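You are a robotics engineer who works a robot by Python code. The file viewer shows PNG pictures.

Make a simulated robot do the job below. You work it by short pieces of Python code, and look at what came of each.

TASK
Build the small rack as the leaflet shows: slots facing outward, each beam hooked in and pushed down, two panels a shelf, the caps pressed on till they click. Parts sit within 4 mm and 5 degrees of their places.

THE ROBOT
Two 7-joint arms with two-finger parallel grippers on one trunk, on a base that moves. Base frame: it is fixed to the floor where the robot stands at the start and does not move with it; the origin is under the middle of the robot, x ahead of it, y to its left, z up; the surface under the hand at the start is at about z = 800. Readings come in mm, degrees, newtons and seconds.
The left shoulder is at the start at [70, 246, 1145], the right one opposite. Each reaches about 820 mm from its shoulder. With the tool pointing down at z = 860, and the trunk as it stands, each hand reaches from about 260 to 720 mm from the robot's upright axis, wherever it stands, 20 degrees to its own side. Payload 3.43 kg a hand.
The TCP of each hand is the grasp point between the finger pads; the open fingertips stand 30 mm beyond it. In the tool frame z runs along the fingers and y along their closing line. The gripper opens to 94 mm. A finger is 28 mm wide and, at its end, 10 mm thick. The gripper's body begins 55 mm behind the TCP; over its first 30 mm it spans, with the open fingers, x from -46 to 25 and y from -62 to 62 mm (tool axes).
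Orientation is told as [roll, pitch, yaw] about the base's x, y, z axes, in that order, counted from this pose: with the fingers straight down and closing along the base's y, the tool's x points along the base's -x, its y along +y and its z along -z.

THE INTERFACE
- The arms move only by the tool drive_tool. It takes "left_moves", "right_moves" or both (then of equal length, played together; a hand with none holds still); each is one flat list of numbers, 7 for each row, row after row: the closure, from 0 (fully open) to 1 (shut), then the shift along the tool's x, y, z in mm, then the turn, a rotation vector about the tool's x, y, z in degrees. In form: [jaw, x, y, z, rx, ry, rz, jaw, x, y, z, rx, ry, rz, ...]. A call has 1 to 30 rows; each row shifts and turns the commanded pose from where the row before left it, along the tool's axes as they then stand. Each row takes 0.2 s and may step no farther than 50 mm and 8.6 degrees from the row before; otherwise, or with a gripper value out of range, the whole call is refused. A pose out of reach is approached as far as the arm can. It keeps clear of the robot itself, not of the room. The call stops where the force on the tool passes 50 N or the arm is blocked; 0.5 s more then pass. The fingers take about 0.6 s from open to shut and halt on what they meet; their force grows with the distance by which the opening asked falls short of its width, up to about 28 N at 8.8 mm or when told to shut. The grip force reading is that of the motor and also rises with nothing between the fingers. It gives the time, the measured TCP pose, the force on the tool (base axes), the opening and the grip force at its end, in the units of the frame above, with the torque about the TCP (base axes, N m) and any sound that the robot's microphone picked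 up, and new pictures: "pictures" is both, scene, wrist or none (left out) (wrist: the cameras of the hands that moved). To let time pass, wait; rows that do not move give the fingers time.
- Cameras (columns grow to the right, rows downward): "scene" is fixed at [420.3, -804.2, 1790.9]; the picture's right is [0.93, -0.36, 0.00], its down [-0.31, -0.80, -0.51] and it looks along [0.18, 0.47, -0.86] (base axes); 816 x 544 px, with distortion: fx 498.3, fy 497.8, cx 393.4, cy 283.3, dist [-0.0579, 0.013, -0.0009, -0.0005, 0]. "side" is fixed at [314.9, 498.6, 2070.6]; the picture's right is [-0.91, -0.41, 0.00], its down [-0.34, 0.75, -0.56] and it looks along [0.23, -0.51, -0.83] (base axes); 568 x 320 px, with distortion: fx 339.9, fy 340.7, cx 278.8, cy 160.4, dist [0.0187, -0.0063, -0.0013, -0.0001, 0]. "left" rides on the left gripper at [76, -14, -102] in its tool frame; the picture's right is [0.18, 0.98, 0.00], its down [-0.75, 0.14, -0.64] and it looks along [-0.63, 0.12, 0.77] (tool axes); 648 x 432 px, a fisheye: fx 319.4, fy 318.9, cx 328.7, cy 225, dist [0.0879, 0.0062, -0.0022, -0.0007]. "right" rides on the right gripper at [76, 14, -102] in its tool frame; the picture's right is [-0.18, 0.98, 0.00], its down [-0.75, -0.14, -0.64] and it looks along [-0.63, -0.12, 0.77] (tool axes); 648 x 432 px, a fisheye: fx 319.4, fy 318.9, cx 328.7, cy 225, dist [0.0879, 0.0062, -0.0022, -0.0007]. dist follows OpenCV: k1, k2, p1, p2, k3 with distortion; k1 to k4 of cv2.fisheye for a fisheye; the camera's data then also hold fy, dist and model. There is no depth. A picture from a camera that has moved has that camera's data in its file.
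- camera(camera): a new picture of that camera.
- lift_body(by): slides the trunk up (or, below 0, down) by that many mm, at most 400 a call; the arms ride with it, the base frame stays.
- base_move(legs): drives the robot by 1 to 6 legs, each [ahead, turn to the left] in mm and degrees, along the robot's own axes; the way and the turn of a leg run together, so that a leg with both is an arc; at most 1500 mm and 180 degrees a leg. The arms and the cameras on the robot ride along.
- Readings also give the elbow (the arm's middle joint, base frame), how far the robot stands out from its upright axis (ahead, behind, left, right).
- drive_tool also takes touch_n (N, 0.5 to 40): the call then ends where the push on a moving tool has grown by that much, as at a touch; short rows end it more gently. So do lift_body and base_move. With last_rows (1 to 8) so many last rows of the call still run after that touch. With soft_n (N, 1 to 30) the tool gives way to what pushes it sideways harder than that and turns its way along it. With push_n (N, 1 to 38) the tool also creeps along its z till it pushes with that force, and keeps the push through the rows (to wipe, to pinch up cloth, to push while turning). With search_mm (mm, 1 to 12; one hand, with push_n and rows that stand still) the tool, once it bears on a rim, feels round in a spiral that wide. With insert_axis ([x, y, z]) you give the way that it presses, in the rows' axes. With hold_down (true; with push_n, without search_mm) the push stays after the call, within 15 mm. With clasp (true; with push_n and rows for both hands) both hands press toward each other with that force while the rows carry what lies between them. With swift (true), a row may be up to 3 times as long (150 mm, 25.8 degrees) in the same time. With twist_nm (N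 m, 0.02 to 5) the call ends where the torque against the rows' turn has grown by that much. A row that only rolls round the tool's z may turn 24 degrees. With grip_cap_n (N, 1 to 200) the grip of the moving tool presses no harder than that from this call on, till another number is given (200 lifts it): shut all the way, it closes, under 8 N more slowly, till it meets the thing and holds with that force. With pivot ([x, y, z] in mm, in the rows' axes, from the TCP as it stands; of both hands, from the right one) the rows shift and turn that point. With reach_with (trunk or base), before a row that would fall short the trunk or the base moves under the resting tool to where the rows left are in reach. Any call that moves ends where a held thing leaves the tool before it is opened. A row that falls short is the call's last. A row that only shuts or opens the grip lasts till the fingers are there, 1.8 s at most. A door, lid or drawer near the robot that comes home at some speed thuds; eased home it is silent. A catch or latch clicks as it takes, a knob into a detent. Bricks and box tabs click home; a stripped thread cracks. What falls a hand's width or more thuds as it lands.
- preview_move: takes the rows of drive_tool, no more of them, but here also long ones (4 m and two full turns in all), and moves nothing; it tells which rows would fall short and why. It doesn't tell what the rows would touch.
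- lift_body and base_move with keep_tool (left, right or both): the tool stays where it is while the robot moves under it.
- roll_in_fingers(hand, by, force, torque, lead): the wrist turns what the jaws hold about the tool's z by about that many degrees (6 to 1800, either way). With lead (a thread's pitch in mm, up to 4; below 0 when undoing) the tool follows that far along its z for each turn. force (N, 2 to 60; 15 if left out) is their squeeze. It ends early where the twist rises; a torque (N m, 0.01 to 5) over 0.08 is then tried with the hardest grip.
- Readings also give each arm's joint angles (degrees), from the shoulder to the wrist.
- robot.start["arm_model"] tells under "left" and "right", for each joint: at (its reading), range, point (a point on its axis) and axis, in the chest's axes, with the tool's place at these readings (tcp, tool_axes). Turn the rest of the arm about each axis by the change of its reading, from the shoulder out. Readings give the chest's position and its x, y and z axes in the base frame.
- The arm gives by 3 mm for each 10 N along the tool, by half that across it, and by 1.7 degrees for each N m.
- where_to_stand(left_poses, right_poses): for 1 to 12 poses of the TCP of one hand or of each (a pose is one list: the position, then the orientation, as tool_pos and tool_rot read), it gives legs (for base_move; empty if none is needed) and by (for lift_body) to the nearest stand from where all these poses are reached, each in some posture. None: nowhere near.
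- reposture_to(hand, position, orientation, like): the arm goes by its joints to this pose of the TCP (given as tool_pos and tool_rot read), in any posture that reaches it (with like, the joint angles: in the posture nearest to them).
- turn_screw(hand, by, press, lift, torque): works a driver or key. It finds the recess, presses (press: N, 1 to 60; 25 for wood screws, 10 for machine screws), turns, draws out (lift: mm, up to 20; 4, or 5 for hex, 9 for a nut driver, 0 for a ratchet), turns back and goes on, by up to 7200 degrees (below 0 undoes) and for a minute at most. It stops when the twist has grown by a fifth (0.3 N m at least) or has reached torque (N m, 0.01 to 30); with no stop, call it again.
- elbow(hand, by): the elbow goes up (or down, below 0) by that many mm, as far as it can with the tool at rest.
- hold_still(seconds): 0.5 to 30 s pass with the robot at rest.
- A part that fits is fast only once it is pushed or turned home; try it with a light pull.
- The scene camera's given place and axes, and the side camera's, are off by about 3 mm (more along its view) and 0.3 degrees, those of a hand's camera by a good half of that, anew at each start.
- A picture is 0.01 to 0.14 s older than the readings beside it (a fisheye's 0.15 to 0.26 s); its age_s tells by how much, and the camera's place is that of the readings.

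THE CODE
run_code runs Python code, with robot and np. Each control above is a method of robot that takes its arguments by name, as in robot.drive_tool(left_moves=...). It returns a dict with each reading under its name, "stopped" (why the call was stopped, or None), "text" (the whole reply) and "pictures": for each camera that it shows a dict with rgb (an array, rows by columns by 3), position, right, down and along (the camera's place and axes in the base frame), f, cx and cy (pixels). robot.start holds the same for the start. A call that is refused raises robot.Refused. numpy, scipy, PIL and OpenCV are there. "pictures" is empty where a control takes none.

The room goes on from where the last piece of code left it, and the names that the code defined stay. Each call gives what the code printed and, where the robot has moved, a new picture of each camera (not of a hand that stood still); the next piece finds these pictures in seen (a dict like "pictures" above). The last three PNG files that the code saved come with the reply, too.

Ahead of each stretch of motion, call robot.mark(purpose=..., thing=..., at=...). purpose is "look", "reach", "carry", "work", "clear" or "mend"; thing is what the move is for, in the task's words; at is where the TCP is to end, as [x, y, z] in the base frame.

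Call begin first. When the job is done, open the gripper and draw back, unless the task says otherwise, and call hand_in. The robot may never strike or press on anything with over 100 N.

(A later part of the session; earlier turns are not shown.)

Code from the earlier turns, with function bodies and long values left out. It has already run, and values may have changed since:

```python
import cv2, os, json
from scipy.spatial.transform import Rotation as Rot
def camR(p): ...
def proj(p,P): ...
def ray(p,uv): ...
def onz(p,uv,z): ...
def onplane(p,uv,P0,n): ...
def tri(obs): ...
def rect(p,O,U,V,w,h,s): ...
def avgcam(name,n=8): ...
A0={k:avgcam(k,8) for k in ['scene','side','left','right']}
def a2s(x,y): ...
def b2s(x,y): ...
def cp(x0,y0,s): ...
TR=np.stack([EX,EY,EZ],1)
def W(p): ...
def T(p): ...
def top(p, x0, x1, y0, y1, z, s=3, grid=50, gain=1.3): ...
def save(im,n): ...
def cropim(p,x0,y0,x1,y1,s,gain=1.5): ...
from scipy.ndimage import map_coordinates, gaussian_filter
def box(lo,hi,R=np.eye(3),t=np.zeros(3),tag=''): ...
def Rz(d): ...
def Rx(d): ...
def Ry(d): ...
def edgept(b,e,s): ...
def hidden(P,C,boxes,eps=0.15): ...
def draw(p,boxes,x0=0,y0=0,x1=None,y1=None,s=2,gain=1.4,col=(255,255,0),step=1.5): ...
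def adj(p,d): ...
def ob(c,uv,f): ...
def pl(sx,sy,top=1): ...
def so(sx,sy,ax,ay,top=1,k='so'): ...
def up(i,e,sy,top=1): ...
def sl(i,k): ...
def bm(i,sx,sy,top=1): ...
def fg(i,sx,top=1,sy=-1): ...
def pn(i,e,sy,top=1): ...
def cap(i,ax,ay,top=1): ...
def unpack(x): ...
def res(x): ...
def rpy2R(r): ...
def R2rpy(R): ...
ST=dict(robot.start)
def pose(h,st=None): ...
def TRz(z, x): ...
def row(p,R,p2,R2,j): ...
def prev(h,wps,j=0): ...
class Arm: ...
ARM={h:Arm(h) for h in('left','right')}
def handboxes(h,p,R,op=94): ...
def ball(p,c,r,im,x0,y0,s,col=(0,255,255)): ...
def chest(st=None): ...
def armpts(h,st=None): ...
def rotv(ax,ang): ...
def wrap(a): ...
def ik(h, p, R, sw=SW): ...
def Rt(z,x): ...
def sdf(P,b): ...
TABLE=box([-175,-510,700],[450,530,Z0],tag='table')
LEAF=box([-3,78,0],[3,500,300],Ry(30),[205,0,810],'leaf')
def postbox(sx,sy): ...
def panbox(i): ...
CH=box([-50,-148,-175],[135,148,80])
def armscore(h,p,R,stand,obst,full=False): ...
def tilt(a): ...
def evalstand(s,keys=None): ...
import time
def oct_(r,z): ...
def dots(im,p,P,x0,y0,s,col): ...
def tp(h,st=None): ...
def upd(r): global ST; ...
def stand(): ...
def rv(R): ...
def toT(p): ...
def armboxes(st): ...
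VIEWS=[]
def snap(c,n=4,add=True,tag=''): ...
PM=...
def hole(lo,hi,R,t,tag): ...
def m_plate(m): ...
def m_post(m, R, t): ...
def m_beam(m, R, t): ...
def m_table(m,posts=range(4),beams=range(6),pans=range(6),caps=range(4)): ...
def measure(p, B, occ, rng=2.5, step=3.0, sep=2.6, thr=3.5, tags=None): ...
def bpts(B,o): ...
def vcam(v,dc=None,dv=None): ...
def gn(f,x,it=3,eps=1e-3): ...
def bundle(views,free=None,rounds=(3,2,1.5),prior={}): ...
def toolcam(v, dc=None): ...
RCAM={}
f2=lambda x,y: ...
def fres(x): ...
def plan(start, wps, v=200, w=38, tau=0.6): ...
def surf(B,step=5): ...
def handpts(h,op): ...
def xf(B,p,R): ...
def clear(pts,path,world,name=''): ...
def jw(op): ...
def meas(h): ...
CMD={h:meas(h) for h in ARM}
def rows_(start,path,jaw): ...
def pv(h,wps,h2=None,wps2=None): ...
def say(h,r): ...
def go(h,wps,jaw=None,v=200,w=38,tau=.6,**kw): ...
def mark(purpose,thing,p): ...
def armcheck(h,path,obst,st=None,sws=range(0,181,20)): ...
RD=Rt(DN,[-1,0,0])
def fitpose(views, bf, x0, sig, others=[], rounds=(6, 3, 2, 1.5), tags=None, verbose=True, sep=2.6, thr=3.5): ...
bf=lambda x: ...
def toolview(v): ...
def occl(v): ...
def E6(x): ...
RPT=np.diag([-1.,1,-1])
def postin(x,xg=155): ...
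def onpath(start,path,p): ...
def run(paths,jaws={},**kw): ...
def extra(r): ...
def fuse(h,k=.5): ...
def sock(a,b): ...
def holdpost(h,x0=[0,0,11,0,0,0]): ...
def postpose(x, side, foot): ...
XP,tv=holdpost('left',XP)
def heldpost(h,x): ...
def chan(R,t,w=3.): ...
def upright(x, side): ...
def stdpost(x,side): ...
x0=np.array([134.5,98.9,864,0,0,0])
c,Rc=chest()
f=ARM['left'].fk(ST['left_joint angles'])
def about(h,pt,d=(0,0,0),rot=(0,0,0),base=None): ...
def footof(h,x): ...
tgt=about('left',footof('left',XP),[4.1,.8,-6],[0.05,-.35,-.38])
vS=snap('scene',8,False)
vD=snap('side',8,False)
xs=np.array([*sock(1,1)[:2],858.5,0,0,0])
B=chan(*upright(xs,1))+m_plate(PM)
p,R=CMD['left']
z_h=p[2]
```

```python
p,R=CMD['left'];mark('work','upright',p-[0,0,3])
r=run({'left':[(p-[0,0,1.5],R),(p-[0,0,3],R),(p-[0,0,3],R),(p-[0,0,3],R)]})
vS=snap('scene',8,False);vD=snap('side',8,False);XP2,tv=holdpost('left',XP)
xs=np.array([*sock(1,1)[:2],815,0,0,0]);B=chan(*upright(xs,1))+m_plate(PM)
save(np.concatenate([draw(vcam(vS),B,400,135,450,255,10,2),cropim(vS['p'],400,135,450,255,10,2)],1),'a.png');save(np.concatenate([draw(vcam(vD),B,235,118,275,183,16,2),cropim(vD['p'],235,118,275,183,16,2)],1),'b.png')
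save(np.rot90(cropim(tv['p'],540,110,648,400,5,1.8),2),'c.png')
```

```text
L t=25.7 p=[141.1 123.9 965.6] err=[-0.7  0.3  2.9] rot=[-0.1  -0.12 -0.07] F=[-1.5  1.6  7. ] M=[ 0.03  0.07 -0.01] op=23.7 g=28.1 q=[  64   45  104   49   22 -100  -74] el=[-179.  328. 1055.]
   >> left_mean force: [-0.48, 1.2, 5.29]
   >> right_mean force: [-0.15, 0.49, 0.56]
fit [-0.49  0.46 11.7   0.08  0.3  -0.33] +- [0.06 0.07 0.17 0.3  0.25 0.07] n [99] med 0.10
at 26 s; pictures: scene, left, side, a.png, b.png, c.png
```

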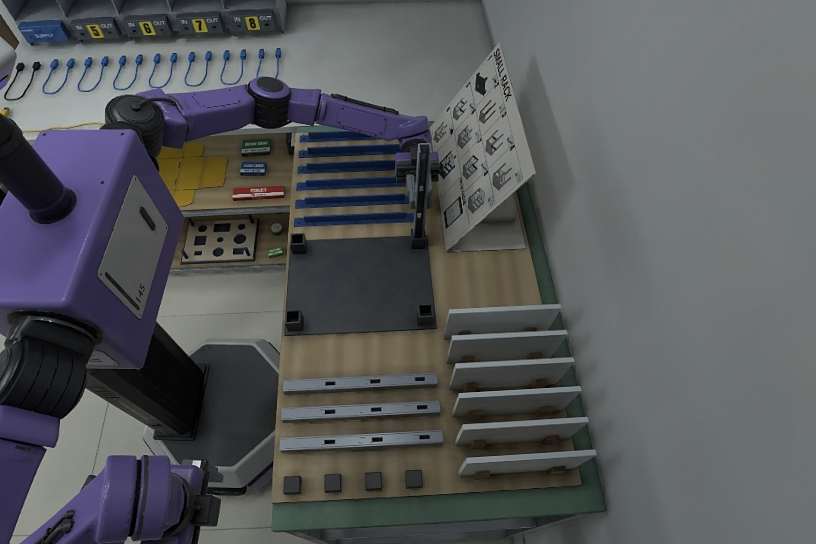

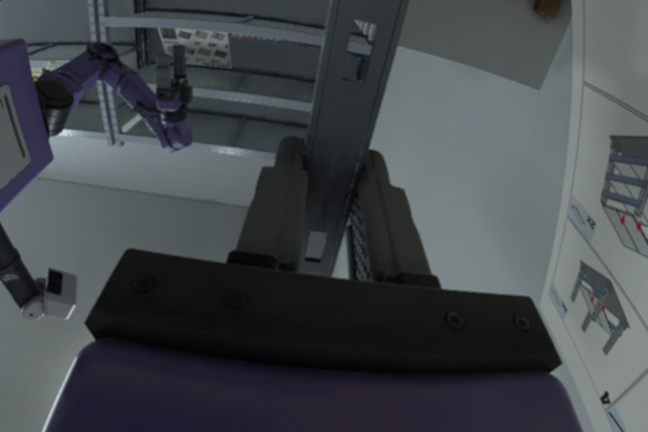

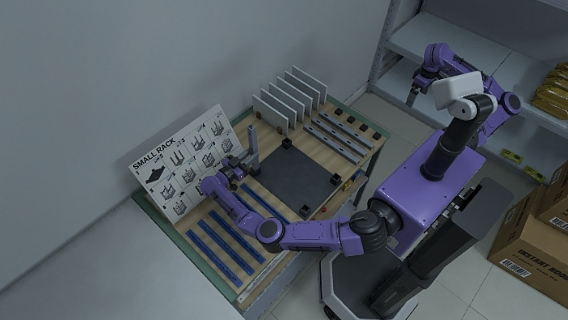

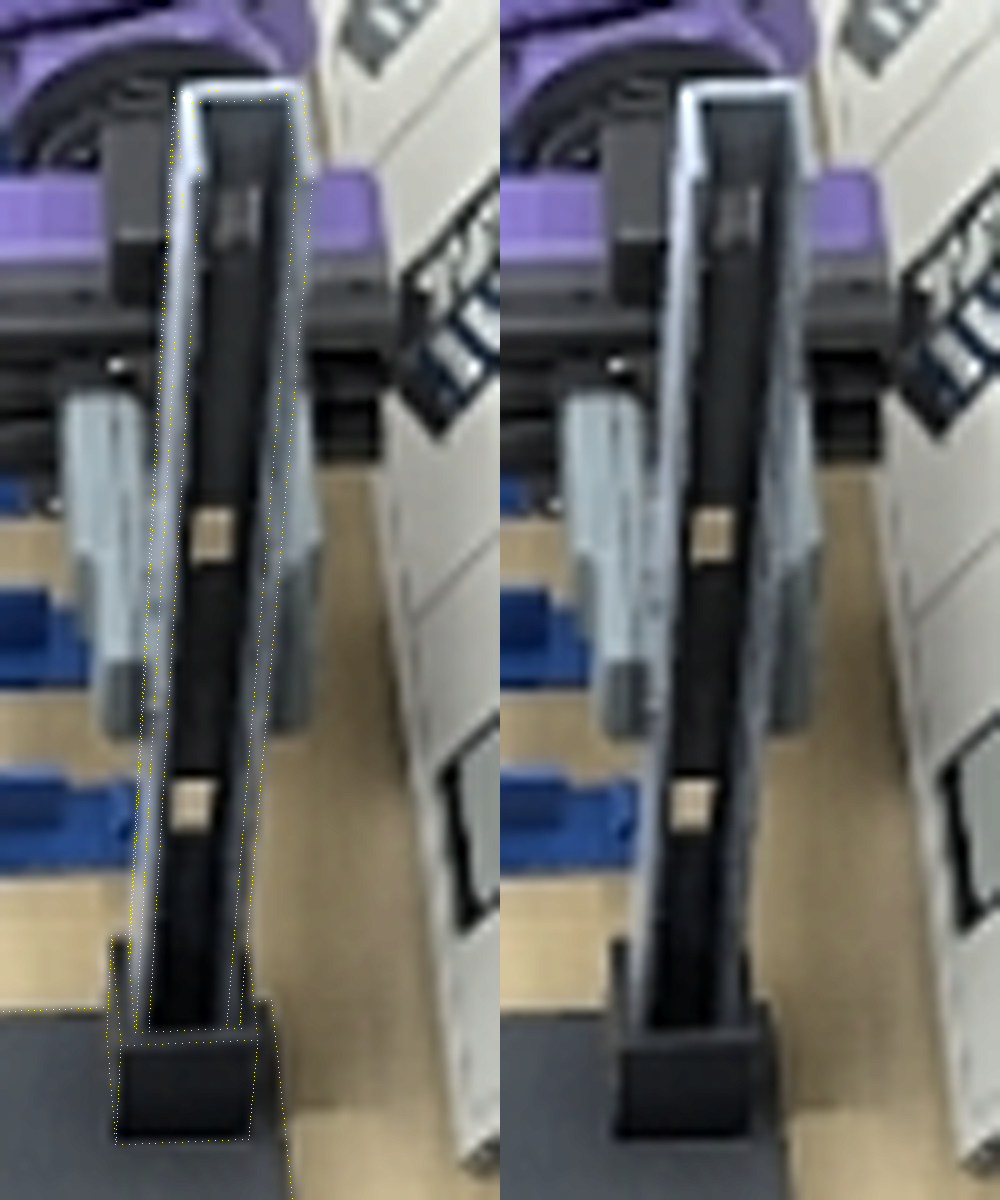

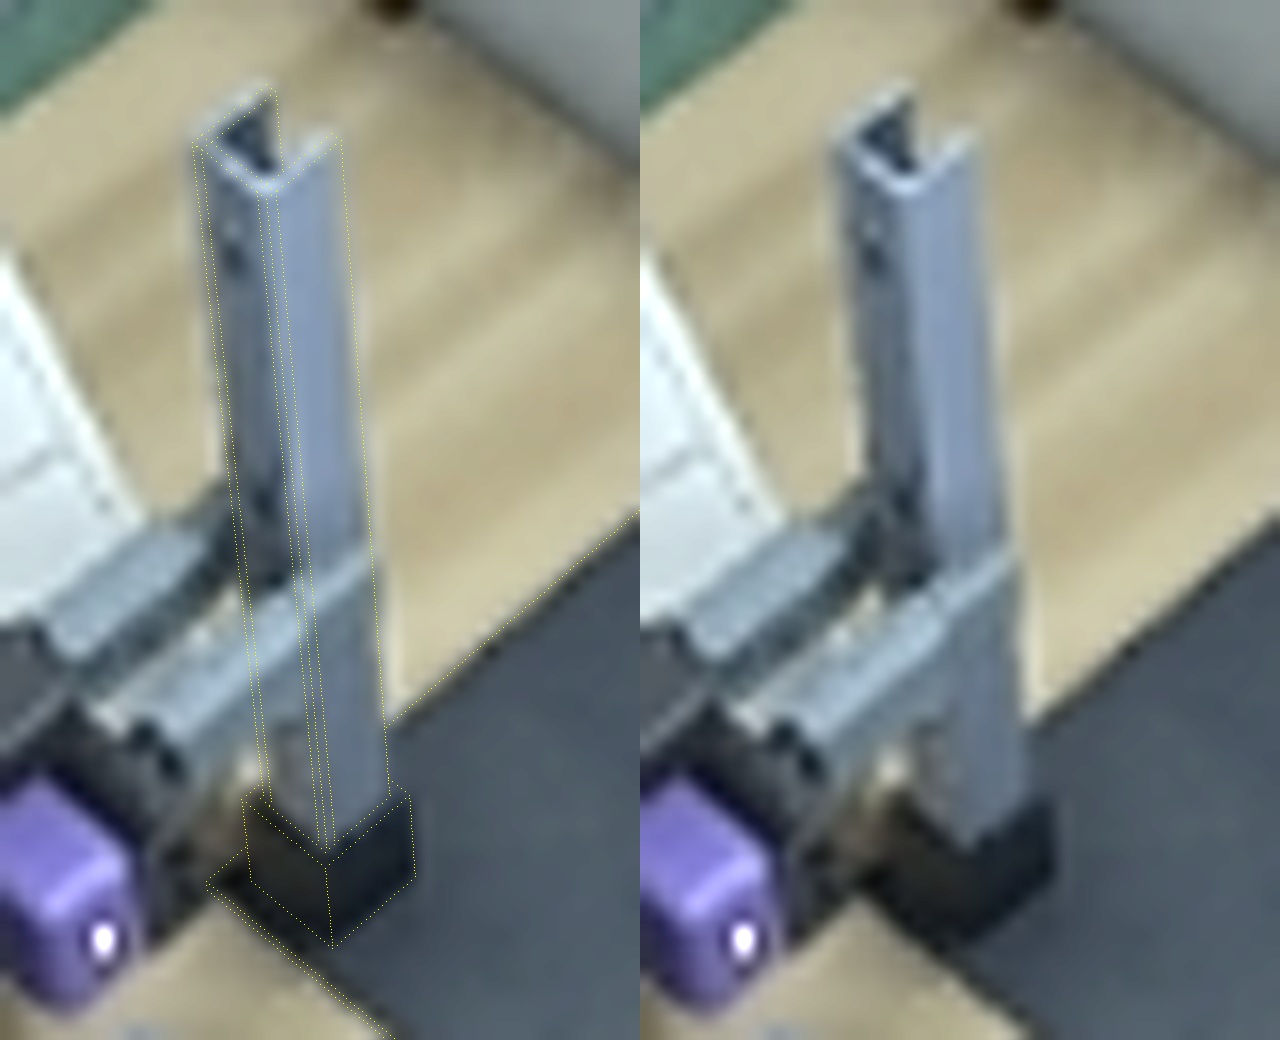

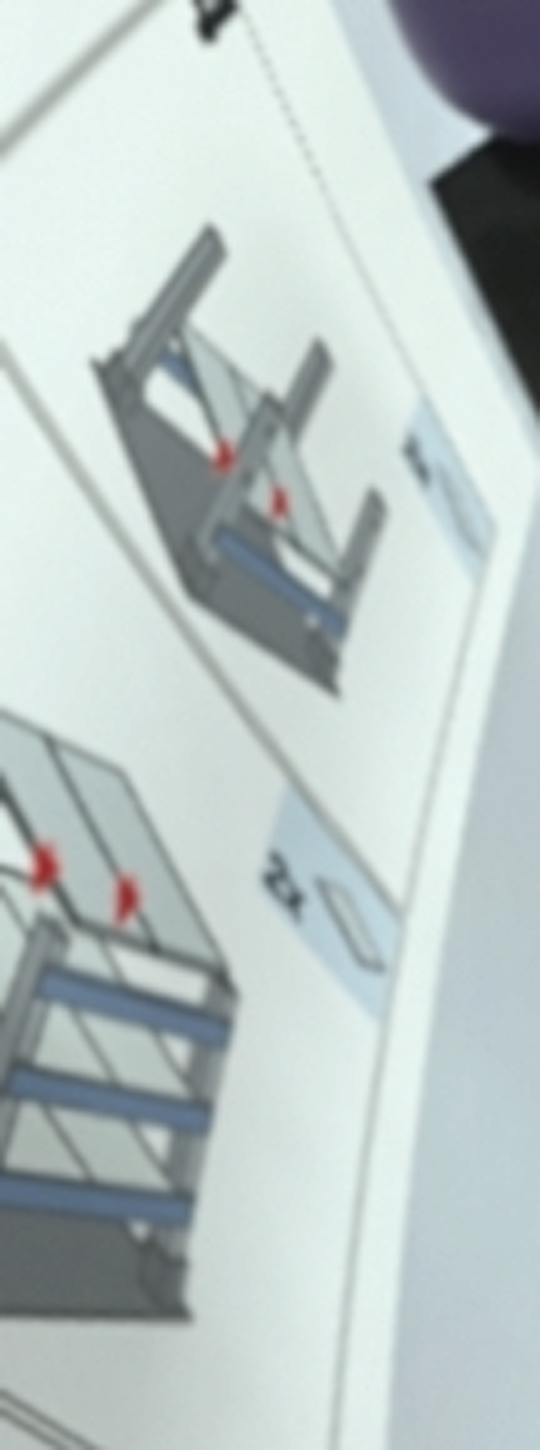

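```python
r=run({'left':[(p-[0,0,5.5],R),(p-[0,0,8],R),(p-[0,0,8],R),(p-[0,0,8],R)]})
r=run({'left':[(p-[0,0,3],R),(p+[0,0,1],R),(p+[0,0,3.5],R),(p+[0,0,3.5],R),(p+[0,0,3.5],R)]})
```

```text
L t=26.6 p=[142.2 123.5 966.5] err=[ 0.4 -0.1  8.8] rot=[-0.49 -0.24  0.03] F=[ 0.2  1.5 13.8] M=[-0.02  0.07 -0.08] op=23.7 g=28.5 q=[  64   44  104   49   22 -100  -74] el=[-177.  325. 1056.]
   >> left_mean force: [0.25, 1.4, 13.78]
   >> right_mean force: [-0.4, -0.5, 0.04]
L t=27.9 p=[140.8 122.8 969.6] err=[-1.  -0.8  0.4] rot=[-0.2  -0.06  0.03] F=[ 0.1 -0.3 -1.7] M=[-0.15 -0.04  0.03] op=23.7 g=27.9 q=[ 65  46 104  51  22 -99 -74] el=[-179.  332. 1057.]
   >> left_mean force: [-0.14, -0.96, -1.87]
   >> right_mean force: [0.26, -0.12, -0.14]
at 28 s; pictures: scene, left, side
```

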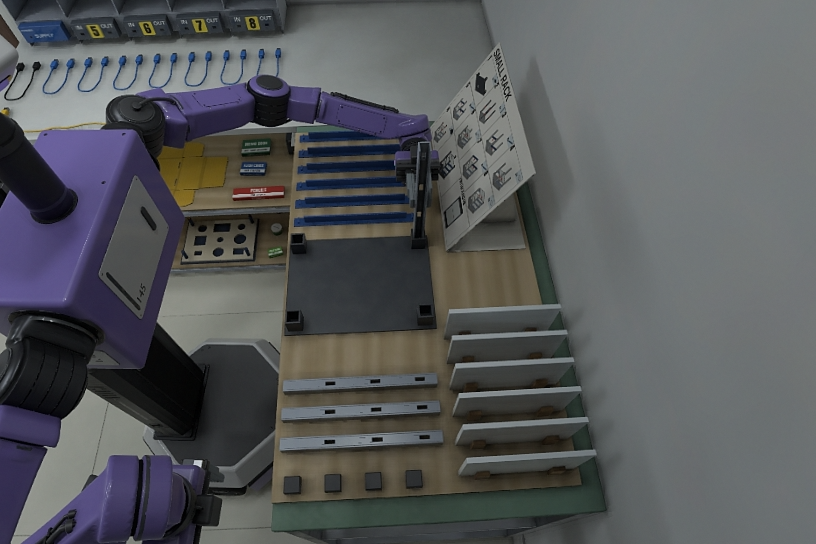

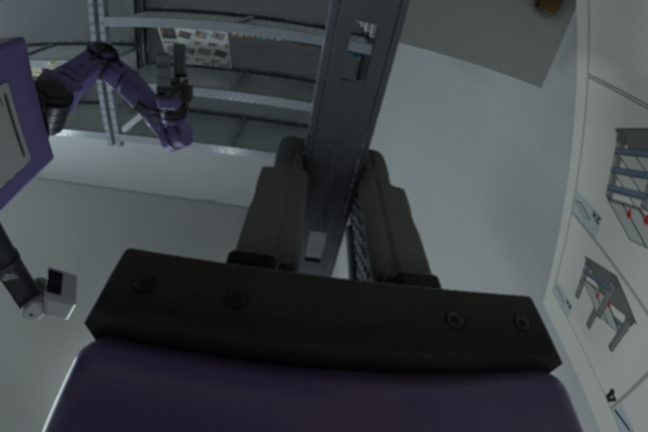

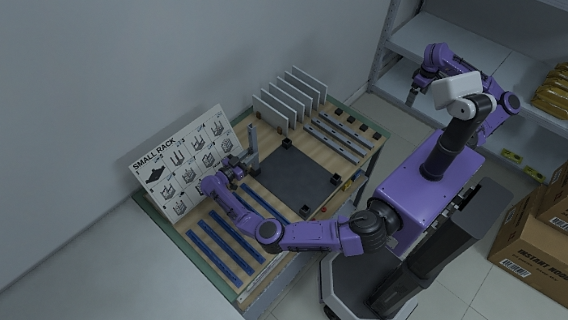

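```python
r=run({'left':[(p+[0,0,1],R),(p-[0,0,1],R)]})
STANDING=[dict(b,tag='standing') for b in stdpost(np.array([*sock(1,1)[:2],815.5,0,0,0]),1)[:1]]
mark('clear','upright',p+[0,45,0])
r=run({'left':[(p-[0,0,1],R)]},{'left':jw(44)})
g=np.array([PM['ux']+155,PM['uy']-58,872]);RG=Rz(PM['uyaw'])@RD
Rm=R@Rot.from_rotvec(.25*rv(R.T@RG),degrees=True).as_matrix()
path=plan(CMD['left'],[(p+[0,48,0],R,120),(np.array([55,150,990.]),Rm),(g+[0,10,55],RG),(g,RG,120)],v=220,w=40)
WORLD=m_table(PM,posts=(1,2,3))+[TABLE,LEAF]+STANDING
clear(handpts('left',44),path,WORLD,'hand');clear(handpts('left',44),path[3:],WORLD,'hand');pv('left',path)
```

```text
L t=28.7 p=[140.9 123.8 965.8] err=[-0.9  0.2  1.1] rot=[-0.3  -0.18  0.23] F=[0.2 0.2 1. ] M=[-0.06 -0.05  0.  ] op=23.7 g=28.6 q=[ 64  45 104  50  22 -99 -75] el=[-181.  327. 1057.]
L t=29.3 p=[141.3 123.7 965.6] err=[-0.5  0.1  0.9] rot=[-0.3  -0.14 -0.07] F=[ 0.7  0.8 -0.2] M=[0.02 0.01 0.  ] op=44.3 g=0.1 q=[ 64  45 104  50  22 -99 -75] el=[-181.  326. 1058.]
   >> left_mean force: [0.23, 0.17, 0.99]
   >> right_mean force: [-0.04, -0.05, -0.12]
clear hand 23 {'standing': (6.4, 0, [-14.0, -22.0, 20.0]), 'post': (12.7, 22, [-8.0, -22.0, 30.0])}
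clear hand 20 {'standing': (22.1, 2, [-14.0, 27.0, 30.0]), 'post': (12.7, 19, [-8.0, -22.0, 30.0])}
preview left every row is in reach
at 30 s; pictures: scene, left, side
```

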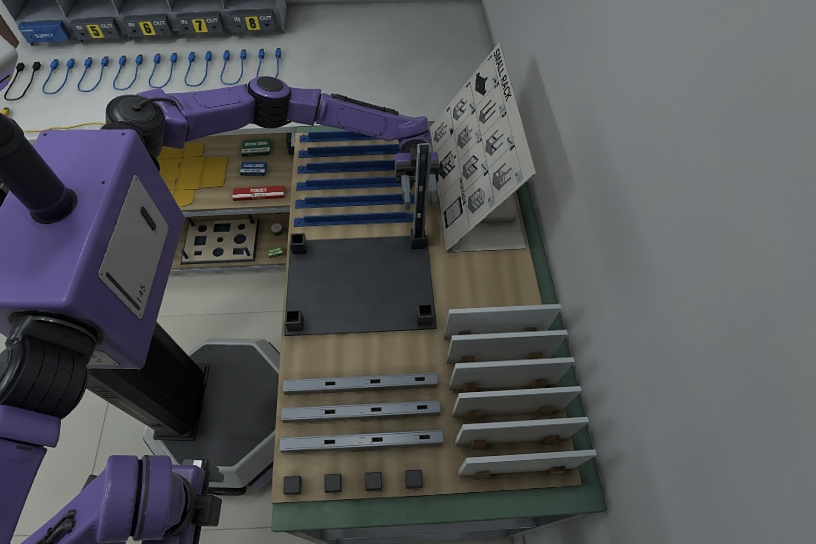

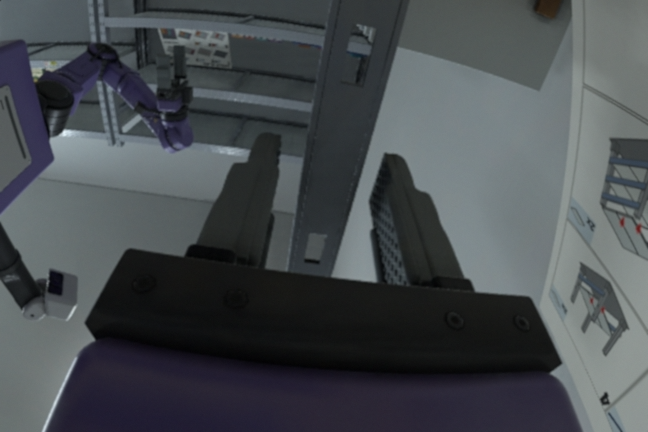

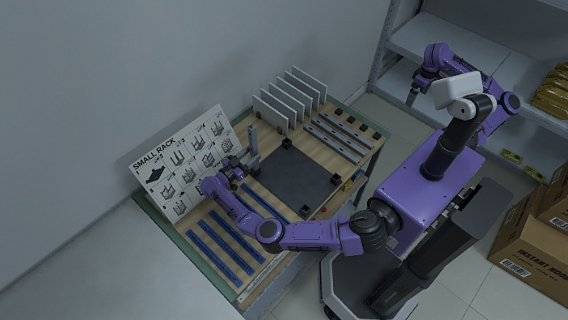

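```python
CAL=[]
def readpose(h):
    # mean of the tool reading and the hand camera's reading
    p,R=tp(h);c=toT(robot.camera(camera=h)['pictures'][h]);s=-1 if h=='left' else 1
    R2=camR(c).T@RCAM[h].T;R3=Rot.from_matrix([R,R2]).mean().as_matrix()
    return (p+c['position']-R3@[76,14*s,-102])/2,R3
def calpost(h,a,b,x0):
    x,tv=holdpost(h,x0);Rp,t=upright(np.array([*sock(a,b)[:2],815.5,0,0,0]),b)
    Rtool=Rp@(E6(x)@RPT).T;pt=t-Rtool@(x[:3]+E6(x)@np.array([155,0,0]));p,R=readpose(h)
    print('true-read',pt-p,rv(Rtool@R.T));CAL.append((h,dict(ST),(p,R),(pt,Rtool)))
calpost('left',1,1,XP)
mark('reach','upright',[g[0],g[1],844])
r=run({'left':path});fuse('left')
def lookpost(h):
    v=snap(h,5,False);tv=toolview(v)
    x=fitpose([tv],postin,[0,0,CMD[h][0][2]-834,0,0,0],[5,5,1.5,.2,.3,1],rounds=(8,5,3,2,1.5));return x,tv,v
x,tv,v=lookpost('left');print('tcp by picture',np.array([PM['ux']+155,PM['uy']-58,834])-CMD['left'][1]@x[:3],'read',readpose('left')[0])
save(draw(vcam(tv),postin(x),200,0,480,290,3,2.2),'a.png')
```

```text
fit [-1.6   0.07 11.24  0.06  0.46 -0.04] +- [0.07 0.05 0.18 0.29 0.28 0.06] n [139] med 0.05
true-read [-2.53 -1.6   3.31] [-0.01 -0.02  0.14]
L t=35.3 p=[  -3.6 -245.1  872.7] err=[ 0.8 -1.   0.7] rot=[-0.1  -0.1  -0.22] F=[0.6 0.6 0.1] M=[ 0.   -0.01  0.01] op=44.3 g=0.0 q=[ 94 -12  68  60 -50 -86  97] el=[-124.   55. 1154.]
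fit [-0.1   1.51 38.97  0.01  0.27 -0.37] +- [0.07 0.05 0.21 0.2  0.22 0.05] n [178] med 0.11
tcp by picture [  -4.55 -245.53  872.98] read [  -3.93 -245.07  873.22]
at 35 s; pictures: scene, left, side, a.png
```

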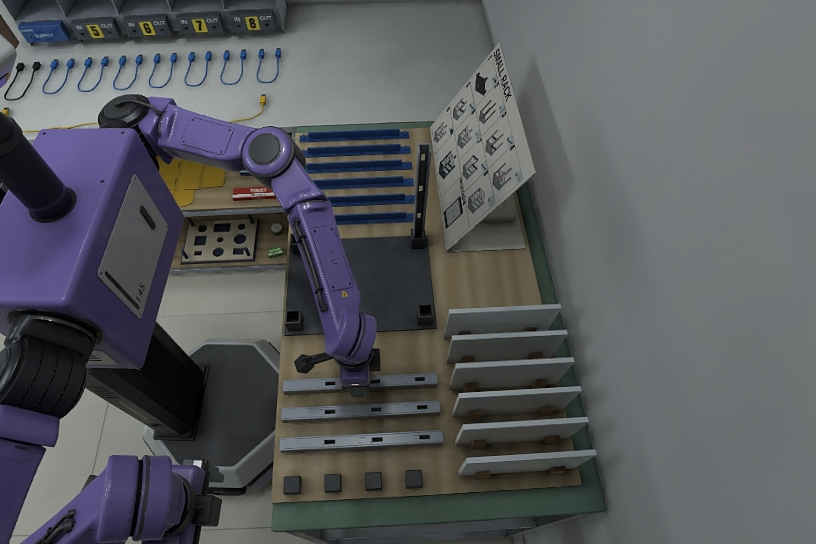

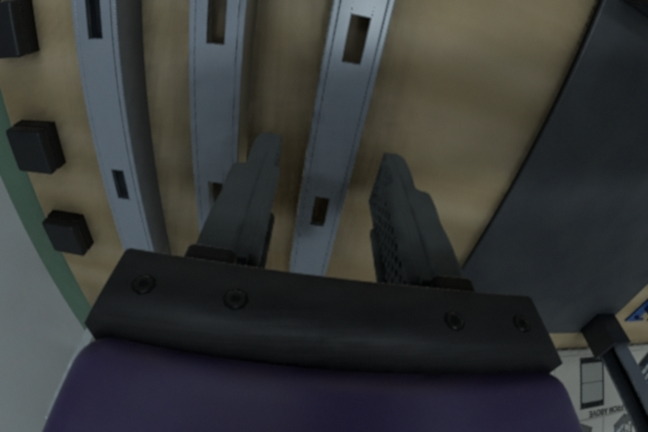

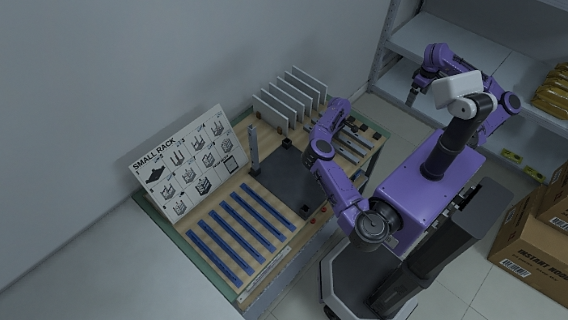

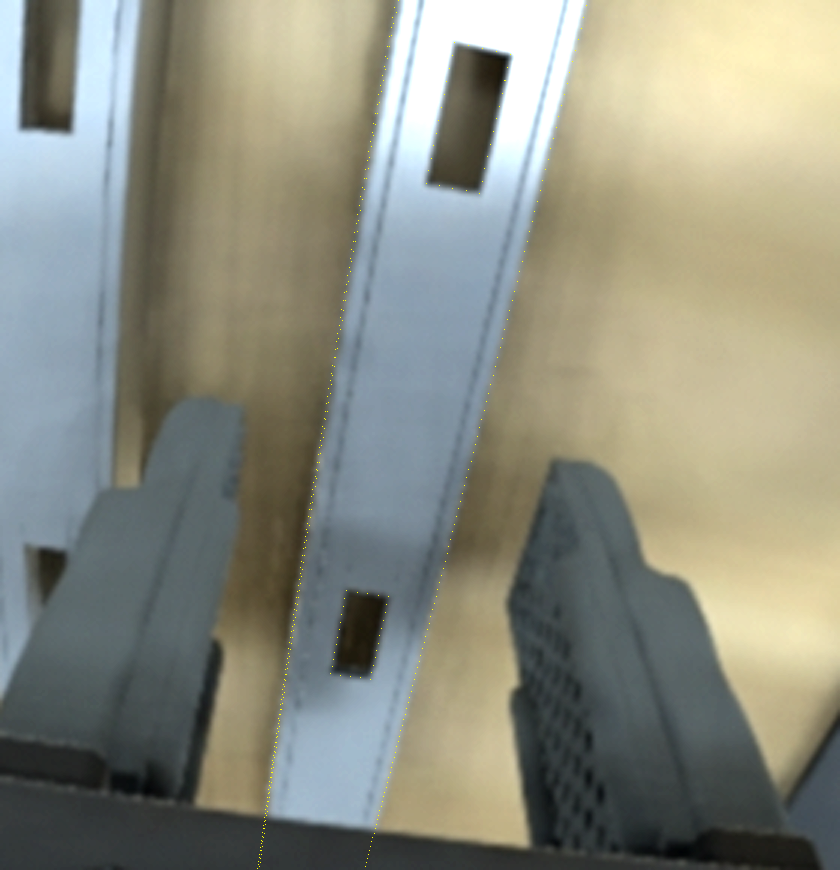

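```python
def grabpost(h,x):
    p,R=CMD[h];g=p+R@[0,x[1]-YOFF[h],x[2]-10.5]
    r=go(h,[(g,R)],v=70,tau=.3);r=run({h:[CMD[h]]},{h:1.});fuse(h)
YOFF={'left':.35,'right':0}
grabpost('left',x)
XP,tv=holdpost('left')
hp,hR=postpose(np.array([XP[0],.2,XP[2]+.6,0,.2,-.1]),1,sock(-1,1)+[0,0,864]);hp=hp+[1,1,-2]
p0,Ra=CMD['left']
path=plan(CMD['left'],[(p0+[0,0,30],Ra,100),(p0+[0,15,85],Ra),(hp+[0,0,35],hR),(hp,hR,80)])
WORLD=m_table(PM,posts=(2,3))+[TABLE,LEAF]+STANDING
clear(surf(postin(XP)[:1]),path[3:],WORLD,'post');clear(handpts('left',24),path[3:],WORLD,'hand');pv('left',path)
def selfclear(h,pts,path,sws=(60,90,120,150)):
    bx,by,hd,zc=stand();Rc=Rz(hd);c=np.array([bx,by,zc]);out={}
    for p,R in path:
        r=ik(h,Rc.T@(p-c),Rc.T@R,np.radians(np.array(sws,float)))
        if r is None: print('far',p);continue
        P=(pts@R.T+p-c)@Rc;out['chest']=min(out.get('chest',999),int(sdf(P,CH).min()))
        for s,E in zip(sws,r['E']):
            A=np.concatenate([np.linspace(r['S'],E,8),np.linspace(E,r['W'],9)]);out[s]=min(out.get(s,999),int(np.linalg.norm(P[:,None]-A,axis=-1).min()-60))
    print('self',out)
selfclear('left',surf(postin(XP)[:1],12),path)
```

```text
L t=36.6 p=[  -5.8 -244.7  844.3] err=[-1.8 -1.3  0.4] rot=[-0.05 -0.05 -0.11] F=[0.  1.2 0.3] M=[-0.03 -0.02  0.01] op=44.3 g=0.1 q=[ 91 -13  66  59 -52 -83  96] el=[-128.   49. 1143.]
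L t=37.1 p=[  -5.8 -244.5  844.2] err=[-1.8 -1.1  0.3] rot=[-0.05 -0.05 -0.11] F=[ 0.3 -1.1  0.6] M=[-0.03  0.01  0.  ] op=23.5 g=27.7 q=[ 91 -13  66  59 -52 -83  96] el=[-128.   51. 1142.]
   >> left_mean force: [-0.11, 0.08, 0.34]
   >> right_mean force: [0.04, -0.08, -0.01]
fit [-0.55 -0.04 10.26  0.04  0.07 -0.1 ] +- [0.06 0.06 0.18 0.3  0.27 0.07] n [118] med 0.20
clear post 21 {'socket': (6.0, 20, [154.0, 12.0, 10.0])}
clear hand 21 {}
preview left every row is in reach
self {'chest': 182, 60: 136, 90: 140, 120: 140, 150: 140}
at 37 s; pictures: scene, left, side
```

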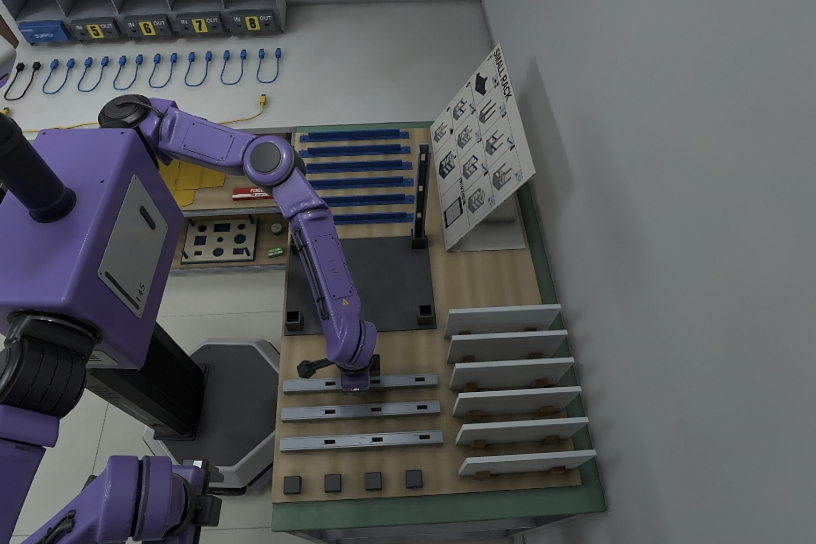

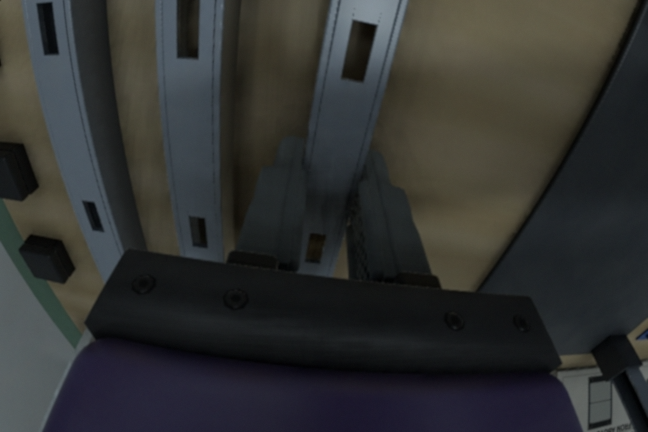

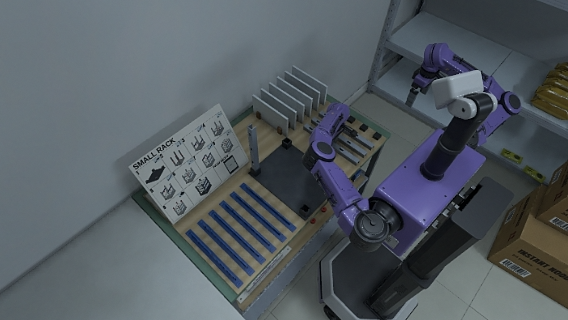

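```python
def cast(C,Dr,boxes):
    best=np.full(len(Dr),np.inf);lab=np.full(len(Dr),-1)
    for i,b in enumerate(boxes):
        if b.get('ghost'): continue
        o=(C-b['t'])@b['R'];d=Dr@b['R'];d=np.where(np.abs(d)<1e-9,1e-9,d)
        t1=(b['lo']-o)/d;t2=(b['hi']-o)/d;tm=np.minimum(t1,t2);tn=tm.max(1);tf=np.maximum(t1,t2).min(1)
        k=(tn<tf)&(tn>0)&(tn<best)
        if k.any():
            a=tm[k].argmax(1);best[k]=tn[k];lab[k]=b.get('id',i)*6+a*2+(d[k,a]<0)
    return best,lab
def chanfull(R,t,w=3.):
    B=[dict(box([0,-12,-23.5],[310,-12+w,0],R,t,'post'),id=0),dict(box([0,12-w,-23.5],[310,12,0],R,t,'post'),id=1)]
    for a,b in[(0,85),(105,175),(195,265),(285,310)]: B.append(dict(box([a,-4,-w],[b,4,.01],R,t,'post'),id=2))
    B+=[dict(box([0,-12+w,-w],[310,-4,.01],R,t,'post'),id=2),dict(box([0,4,-w],[310,12-w,.01],R,t,'post'),id=2)]
    return B
class Synth:
    def __init__(s,v,bg,B,static=[],ss=4,sig=.55,pad=4,occ=None):
        s.p=p=vcam(v);P=surf(B,20);uv=proj(p,P);H,Wd=p['rgb'].shape[:2]
        s.x0,s.y0=np.maximum(0,np.floor(uv.min(0)-pad).astype(int));s.x1,s.y1=np.minimum([Wd,H],np.ceil(uv.max(0)+pad).astype(int))
        s.h,s.w=s.y1-s.y0,s.x1-s.x0;s.ss=ss;s.sig=sig
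        u,w=np.meshgrid(s.x0-.5+(np.arange(s.w*ss)+.5)/ss,s.y0-.5+(np.arange(s.h*ss)+.5)/ss)
        rs=np.random.RandomState(1);u=u+(rs.rand(*u.shape)-.5)/ss;w=w+(rs.rand(*u.shape)-.5)/ss
        s.D=ray(p,np.stack([u,w],-1)).reshape(-1,3);s.C=p['position'];s.ts,_=cast(s.C,s.D,static)
        lin=lambda a:(a[s.y0:s.y1,s.x0:s.x1].astype(float)/255)**2
        s.I=lin(p['rgb']);s.bg=lin(bg) if bg is not None else None
        occ=occl(v) if occ is None else occ
        ta,_=cast(s.C,s.D,[dict(b,lo=b['lo']-3,hi=b['hi']+3) for b in occ]);tb,lab=cast(s.C,s.D,B)
        dn=lambda m:m.reshape(s.h,ss,s.w,ss).mean((1,3));k3=np.ones((3,3),np.uint8)
        bad=cv2.dilate((dn(ta<np.minimum(tb,1e8))>0).astype(np.uint8),k3)
        near=cv2.dilate((dn(tb<s.ts)>0).astype(np.uint8),k3,iterations=2)
        s.m=(near>0)&(bad==0)
    def model(s,B):
        t,lab=cast(s.C,s.D,B);lab[t>s.ts]=-1;cols=[];yy,xx=np.mgrid[0:s.h,0:s.w];g=(yy/s.h if s.h>s.w else xx/s.w)-.5
        cov=lambda m:gaussian_filter(m.reshape(s.h,s.ss,s.w,s.ss).mean((1,3)),s.sig)
        for l in np.unique(lab):
            if l>=0: c=cov(lab==l);cols+=[c,c*g*.5,c*g*g*.5]
        cb=cov(lab<0);out=np.zeros_like(s.I)
        for ch in range(3):
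            b=cb*(s.bg[...,ch] if s.bg is not None else 1);A=np.stack(cols+[b,b*g],-1);Am=A[s.m];y=s.I[...,ch][s.m];w=1/np.sqrt(y+.01)
            c=np.linalg.solve((Am*w[:,None]**2).T@Am+.05*np.eye(A.shape[-1]),(Am*w[:,None]**2).T@y);out[...,ch]=A@c
        return np.sqrt(np.maximum(out,1e-4))
    def res(s,B): return ((s.model(B)-np.sqrt(s.I))[s.m]*255).ravel()
    def show(s,B,k=8,gain=1.8):
        a=np.sqrt(s.I);b=s.model(B)*s.m[...,None];return np.clip(cv2.resize(np.concatenate([a,b,.25+(a-b)*s.m[...,None]],1 if s.h>s.w else 0),None,fx=k,fy=k,interpolation=cv2.INTER_CUBIC)*255*gain,0,255).astype(np.uint8)
def synfit(sy,bf,x0,sig,eps,it=6,xs=None):
    x0=np.array(x0,float);x=x0.copy() if xs is None else np.array(xs,float);sig=np.array(sig,float)
    f=lambda x:np.concatenate([s.res(bf(x)) for s in sy])/20
    for i in range(it):
        r=f(x);J=np.stack([(f(x+e)-f(x-e))/(2*e.sum()) for e in np.diag(eps)],1);w=1/(1+(r/.6)**2)
        H=J.T@(J*w[:,None])+np.diag(1/sig**2);dx=-np.linalg.solve(H,J.T@(w*r)+(x-x0)/sig**2);x=x+dx*1.3
        if np.all(np.abs(dx)<np.array(eps)*.1): break
    print('syn',x,'+-',np.sqrt(np.diag(np.linalg.inv(H))),'rms %.1f'%(20*np.sqrt((f(x)**2).mean())));return x
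def hcat(ims):
    H=max(i.shape[0] for i in ims);return np.concatenate([np.pad(i,((0,H-i.shape[0]),(0,6),(0,0))) for i in ims],1)
def footfit(h,side,XP,bgs):
    f=footof(h,XP);R=CMD[h][1]@E6(XP)@RPT;x0=np.concatenate([f,rv(R@upright(np.zeros(6),side)[0].T)])
    bf=lambda x:chanfull(*upright(x,side));vs=[snap('scene',6,False),snap('side',6,False)];x=None
    for k in range(2):
        sy=[Synth(v,bg,bf(x0 if x is None else x),m_plate(PM) ,sig=.9 if k==0 else .55) for v,bg in zip(vs,bgs)]
        x=synfit(sy,bf,x0,[3,3,3,.4,.4,.3],[.5,.5,.5,.15,.15,.5],it=4,xs=x)
    save(hcat([sy[0].show(bf(x),7),sy[1].show(bf(x),9)]),'a.png');print('kin',x0);return x
BGS=[A0['scene']['rgb'],VIEWS[5]['p']['rgb']]
mark('carry','upright',hp-[0,0,49])
r=run({'left':path});fuse('left')
XP,tv=holdpost('left',XP)
t=time.time();xs=footfit('left',1,XP,BGS);print(sock(-1,1),time.time()-t)
```

```text
L t=42.3 p=[-142.8  123.6 1014.9] err=[-1.8  0.7 -1.5] rot=[ 0.02  0.18 -0.05] F=[-0.9 -0.2 -1.8] M=[0.04 0.03 0.  ] op=23.5 g=28.4 q=[107 107  50 128  10 -73 -87] el=[-436.  445. 1110.]
fit [ 0.06  0.49 11.25  0.05  0.68 -0.5 ] +- [0.11 0.07 0.24 0.3  0.29 0.07] n [107] med 0.11
syn [-146.09   99.41  862.97    0.39    1.03    0.28] +- [0.21 0.56 0.54 0.13 0.06 0.26] rms 11.6
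syn [-146.89   99.75  862.52    0.44    0.75    0.02] +- [0.17 0.38 0.35 0.1  0.05 0.24] rms 8.8
kin [-142.83  101.79  860.55    0.49    0.49   -0.08]
[-141.86   99.51    0.  ] 40.49664855003357
at 42 s; pictures: scene, left, side, a.png
```

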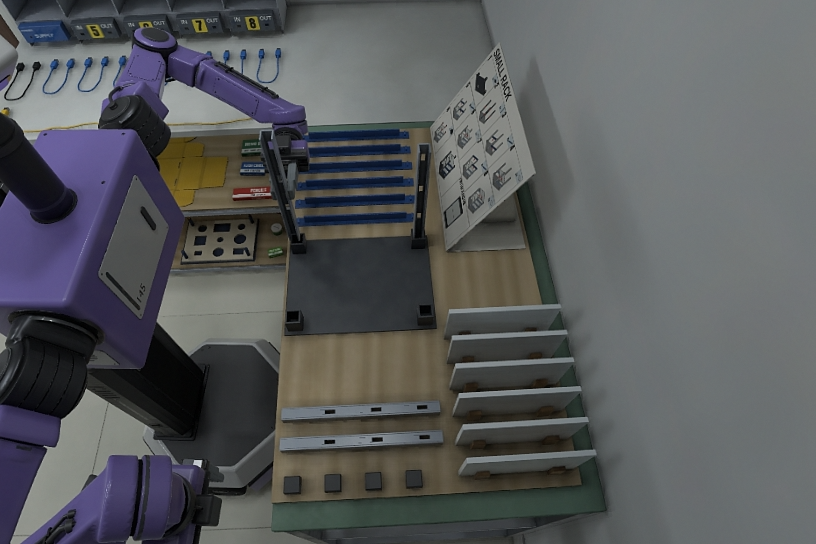

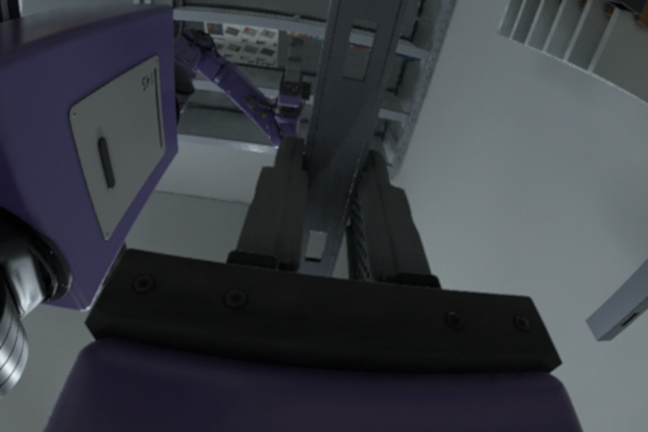

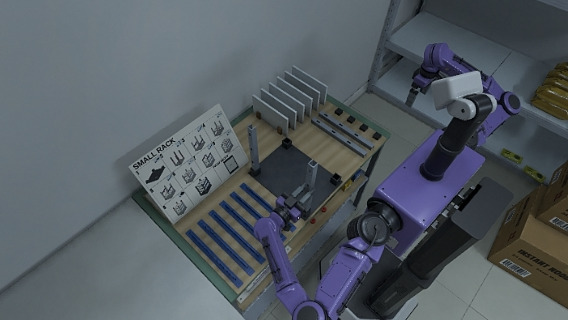

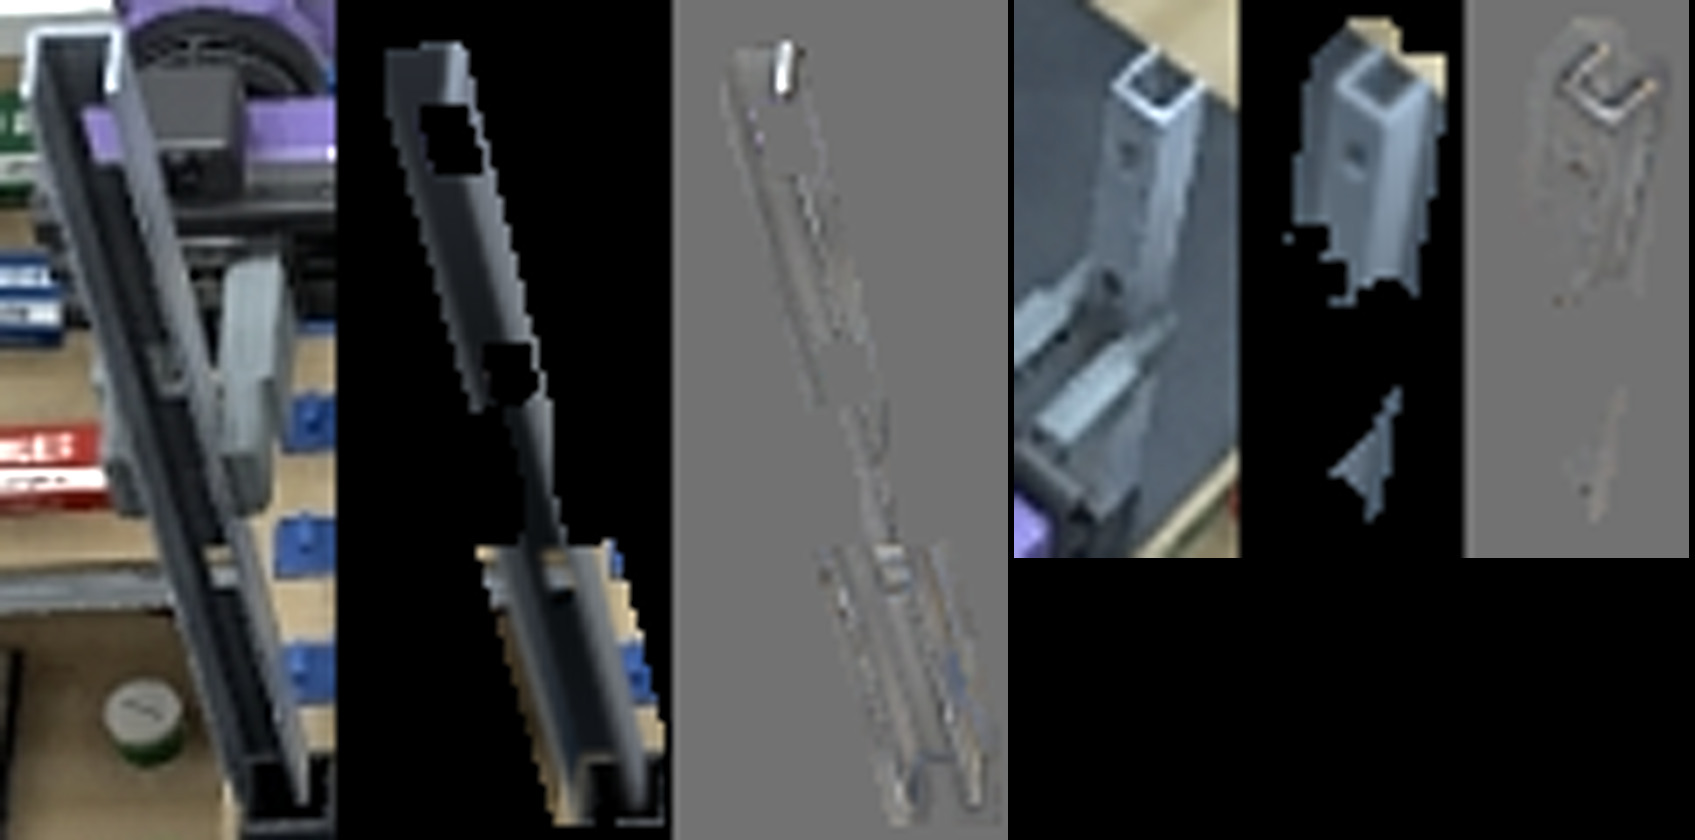

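```python
def align(h,xs,a,b,z,k=.85):
    d=sock(a,b)+[0,0,z]-xs[:3]
    return about(h,footof(h,XP),d,-k*xs[3:])
r=go('left',[align('left',xs,-1,1,858.5)],v=25,tau=.3)
xs=footfit('left',1,XP,BGS);print(sock(-1,1))
vS=snap('scene',6,False);vD=snap('side',6,False)
B=chan(*upright(np.array([*sock(-1,1)[:2],858.5,0,0,0]),1))+m_plate(PM)
save(hcat([draw(vcam(vS),B,255,125,315,260,9,2),cropim(vS['p'],255,125,315,260,9,2)]),'b.png');save(hcat([draw(vcam(vD),B,290,152,330,225,14,2),cropim(vD['p'],290,152,330,225,14,2)]),'c.png')
```

```text
L t=43.3 p=[-137.3  125.1 1012. ] err=[1.3 1.1 0.5] rot=[ 0.    0.23 -0.01] F=[ 0.4 -0.3 -1.9] M=[ 0.01 -0.03 -0.02] op=23.5 g=28.0 q=[108 106  49 127  11 -74 -88] el=[-431.  448. 1111.]
syn [-140.89  100.23  858.85   -0.21    0.26    0.21] +- [0.23 0.51 0.46 0.14 0.07 0.27] rms 8.9
syn [-140.53  100.73  859.8    -0.08   -0.12    0.38] +- [0.17 0.35 0.26 0.09 0.05 0.23] rms 6.6
kin [-137.8   101.56  856.53    0.11   -0.15   -0.09]
[-141.86   99.51    0.  ]
at 43 s; pictures: scene, left, side, a.png, b.png, c.png
```

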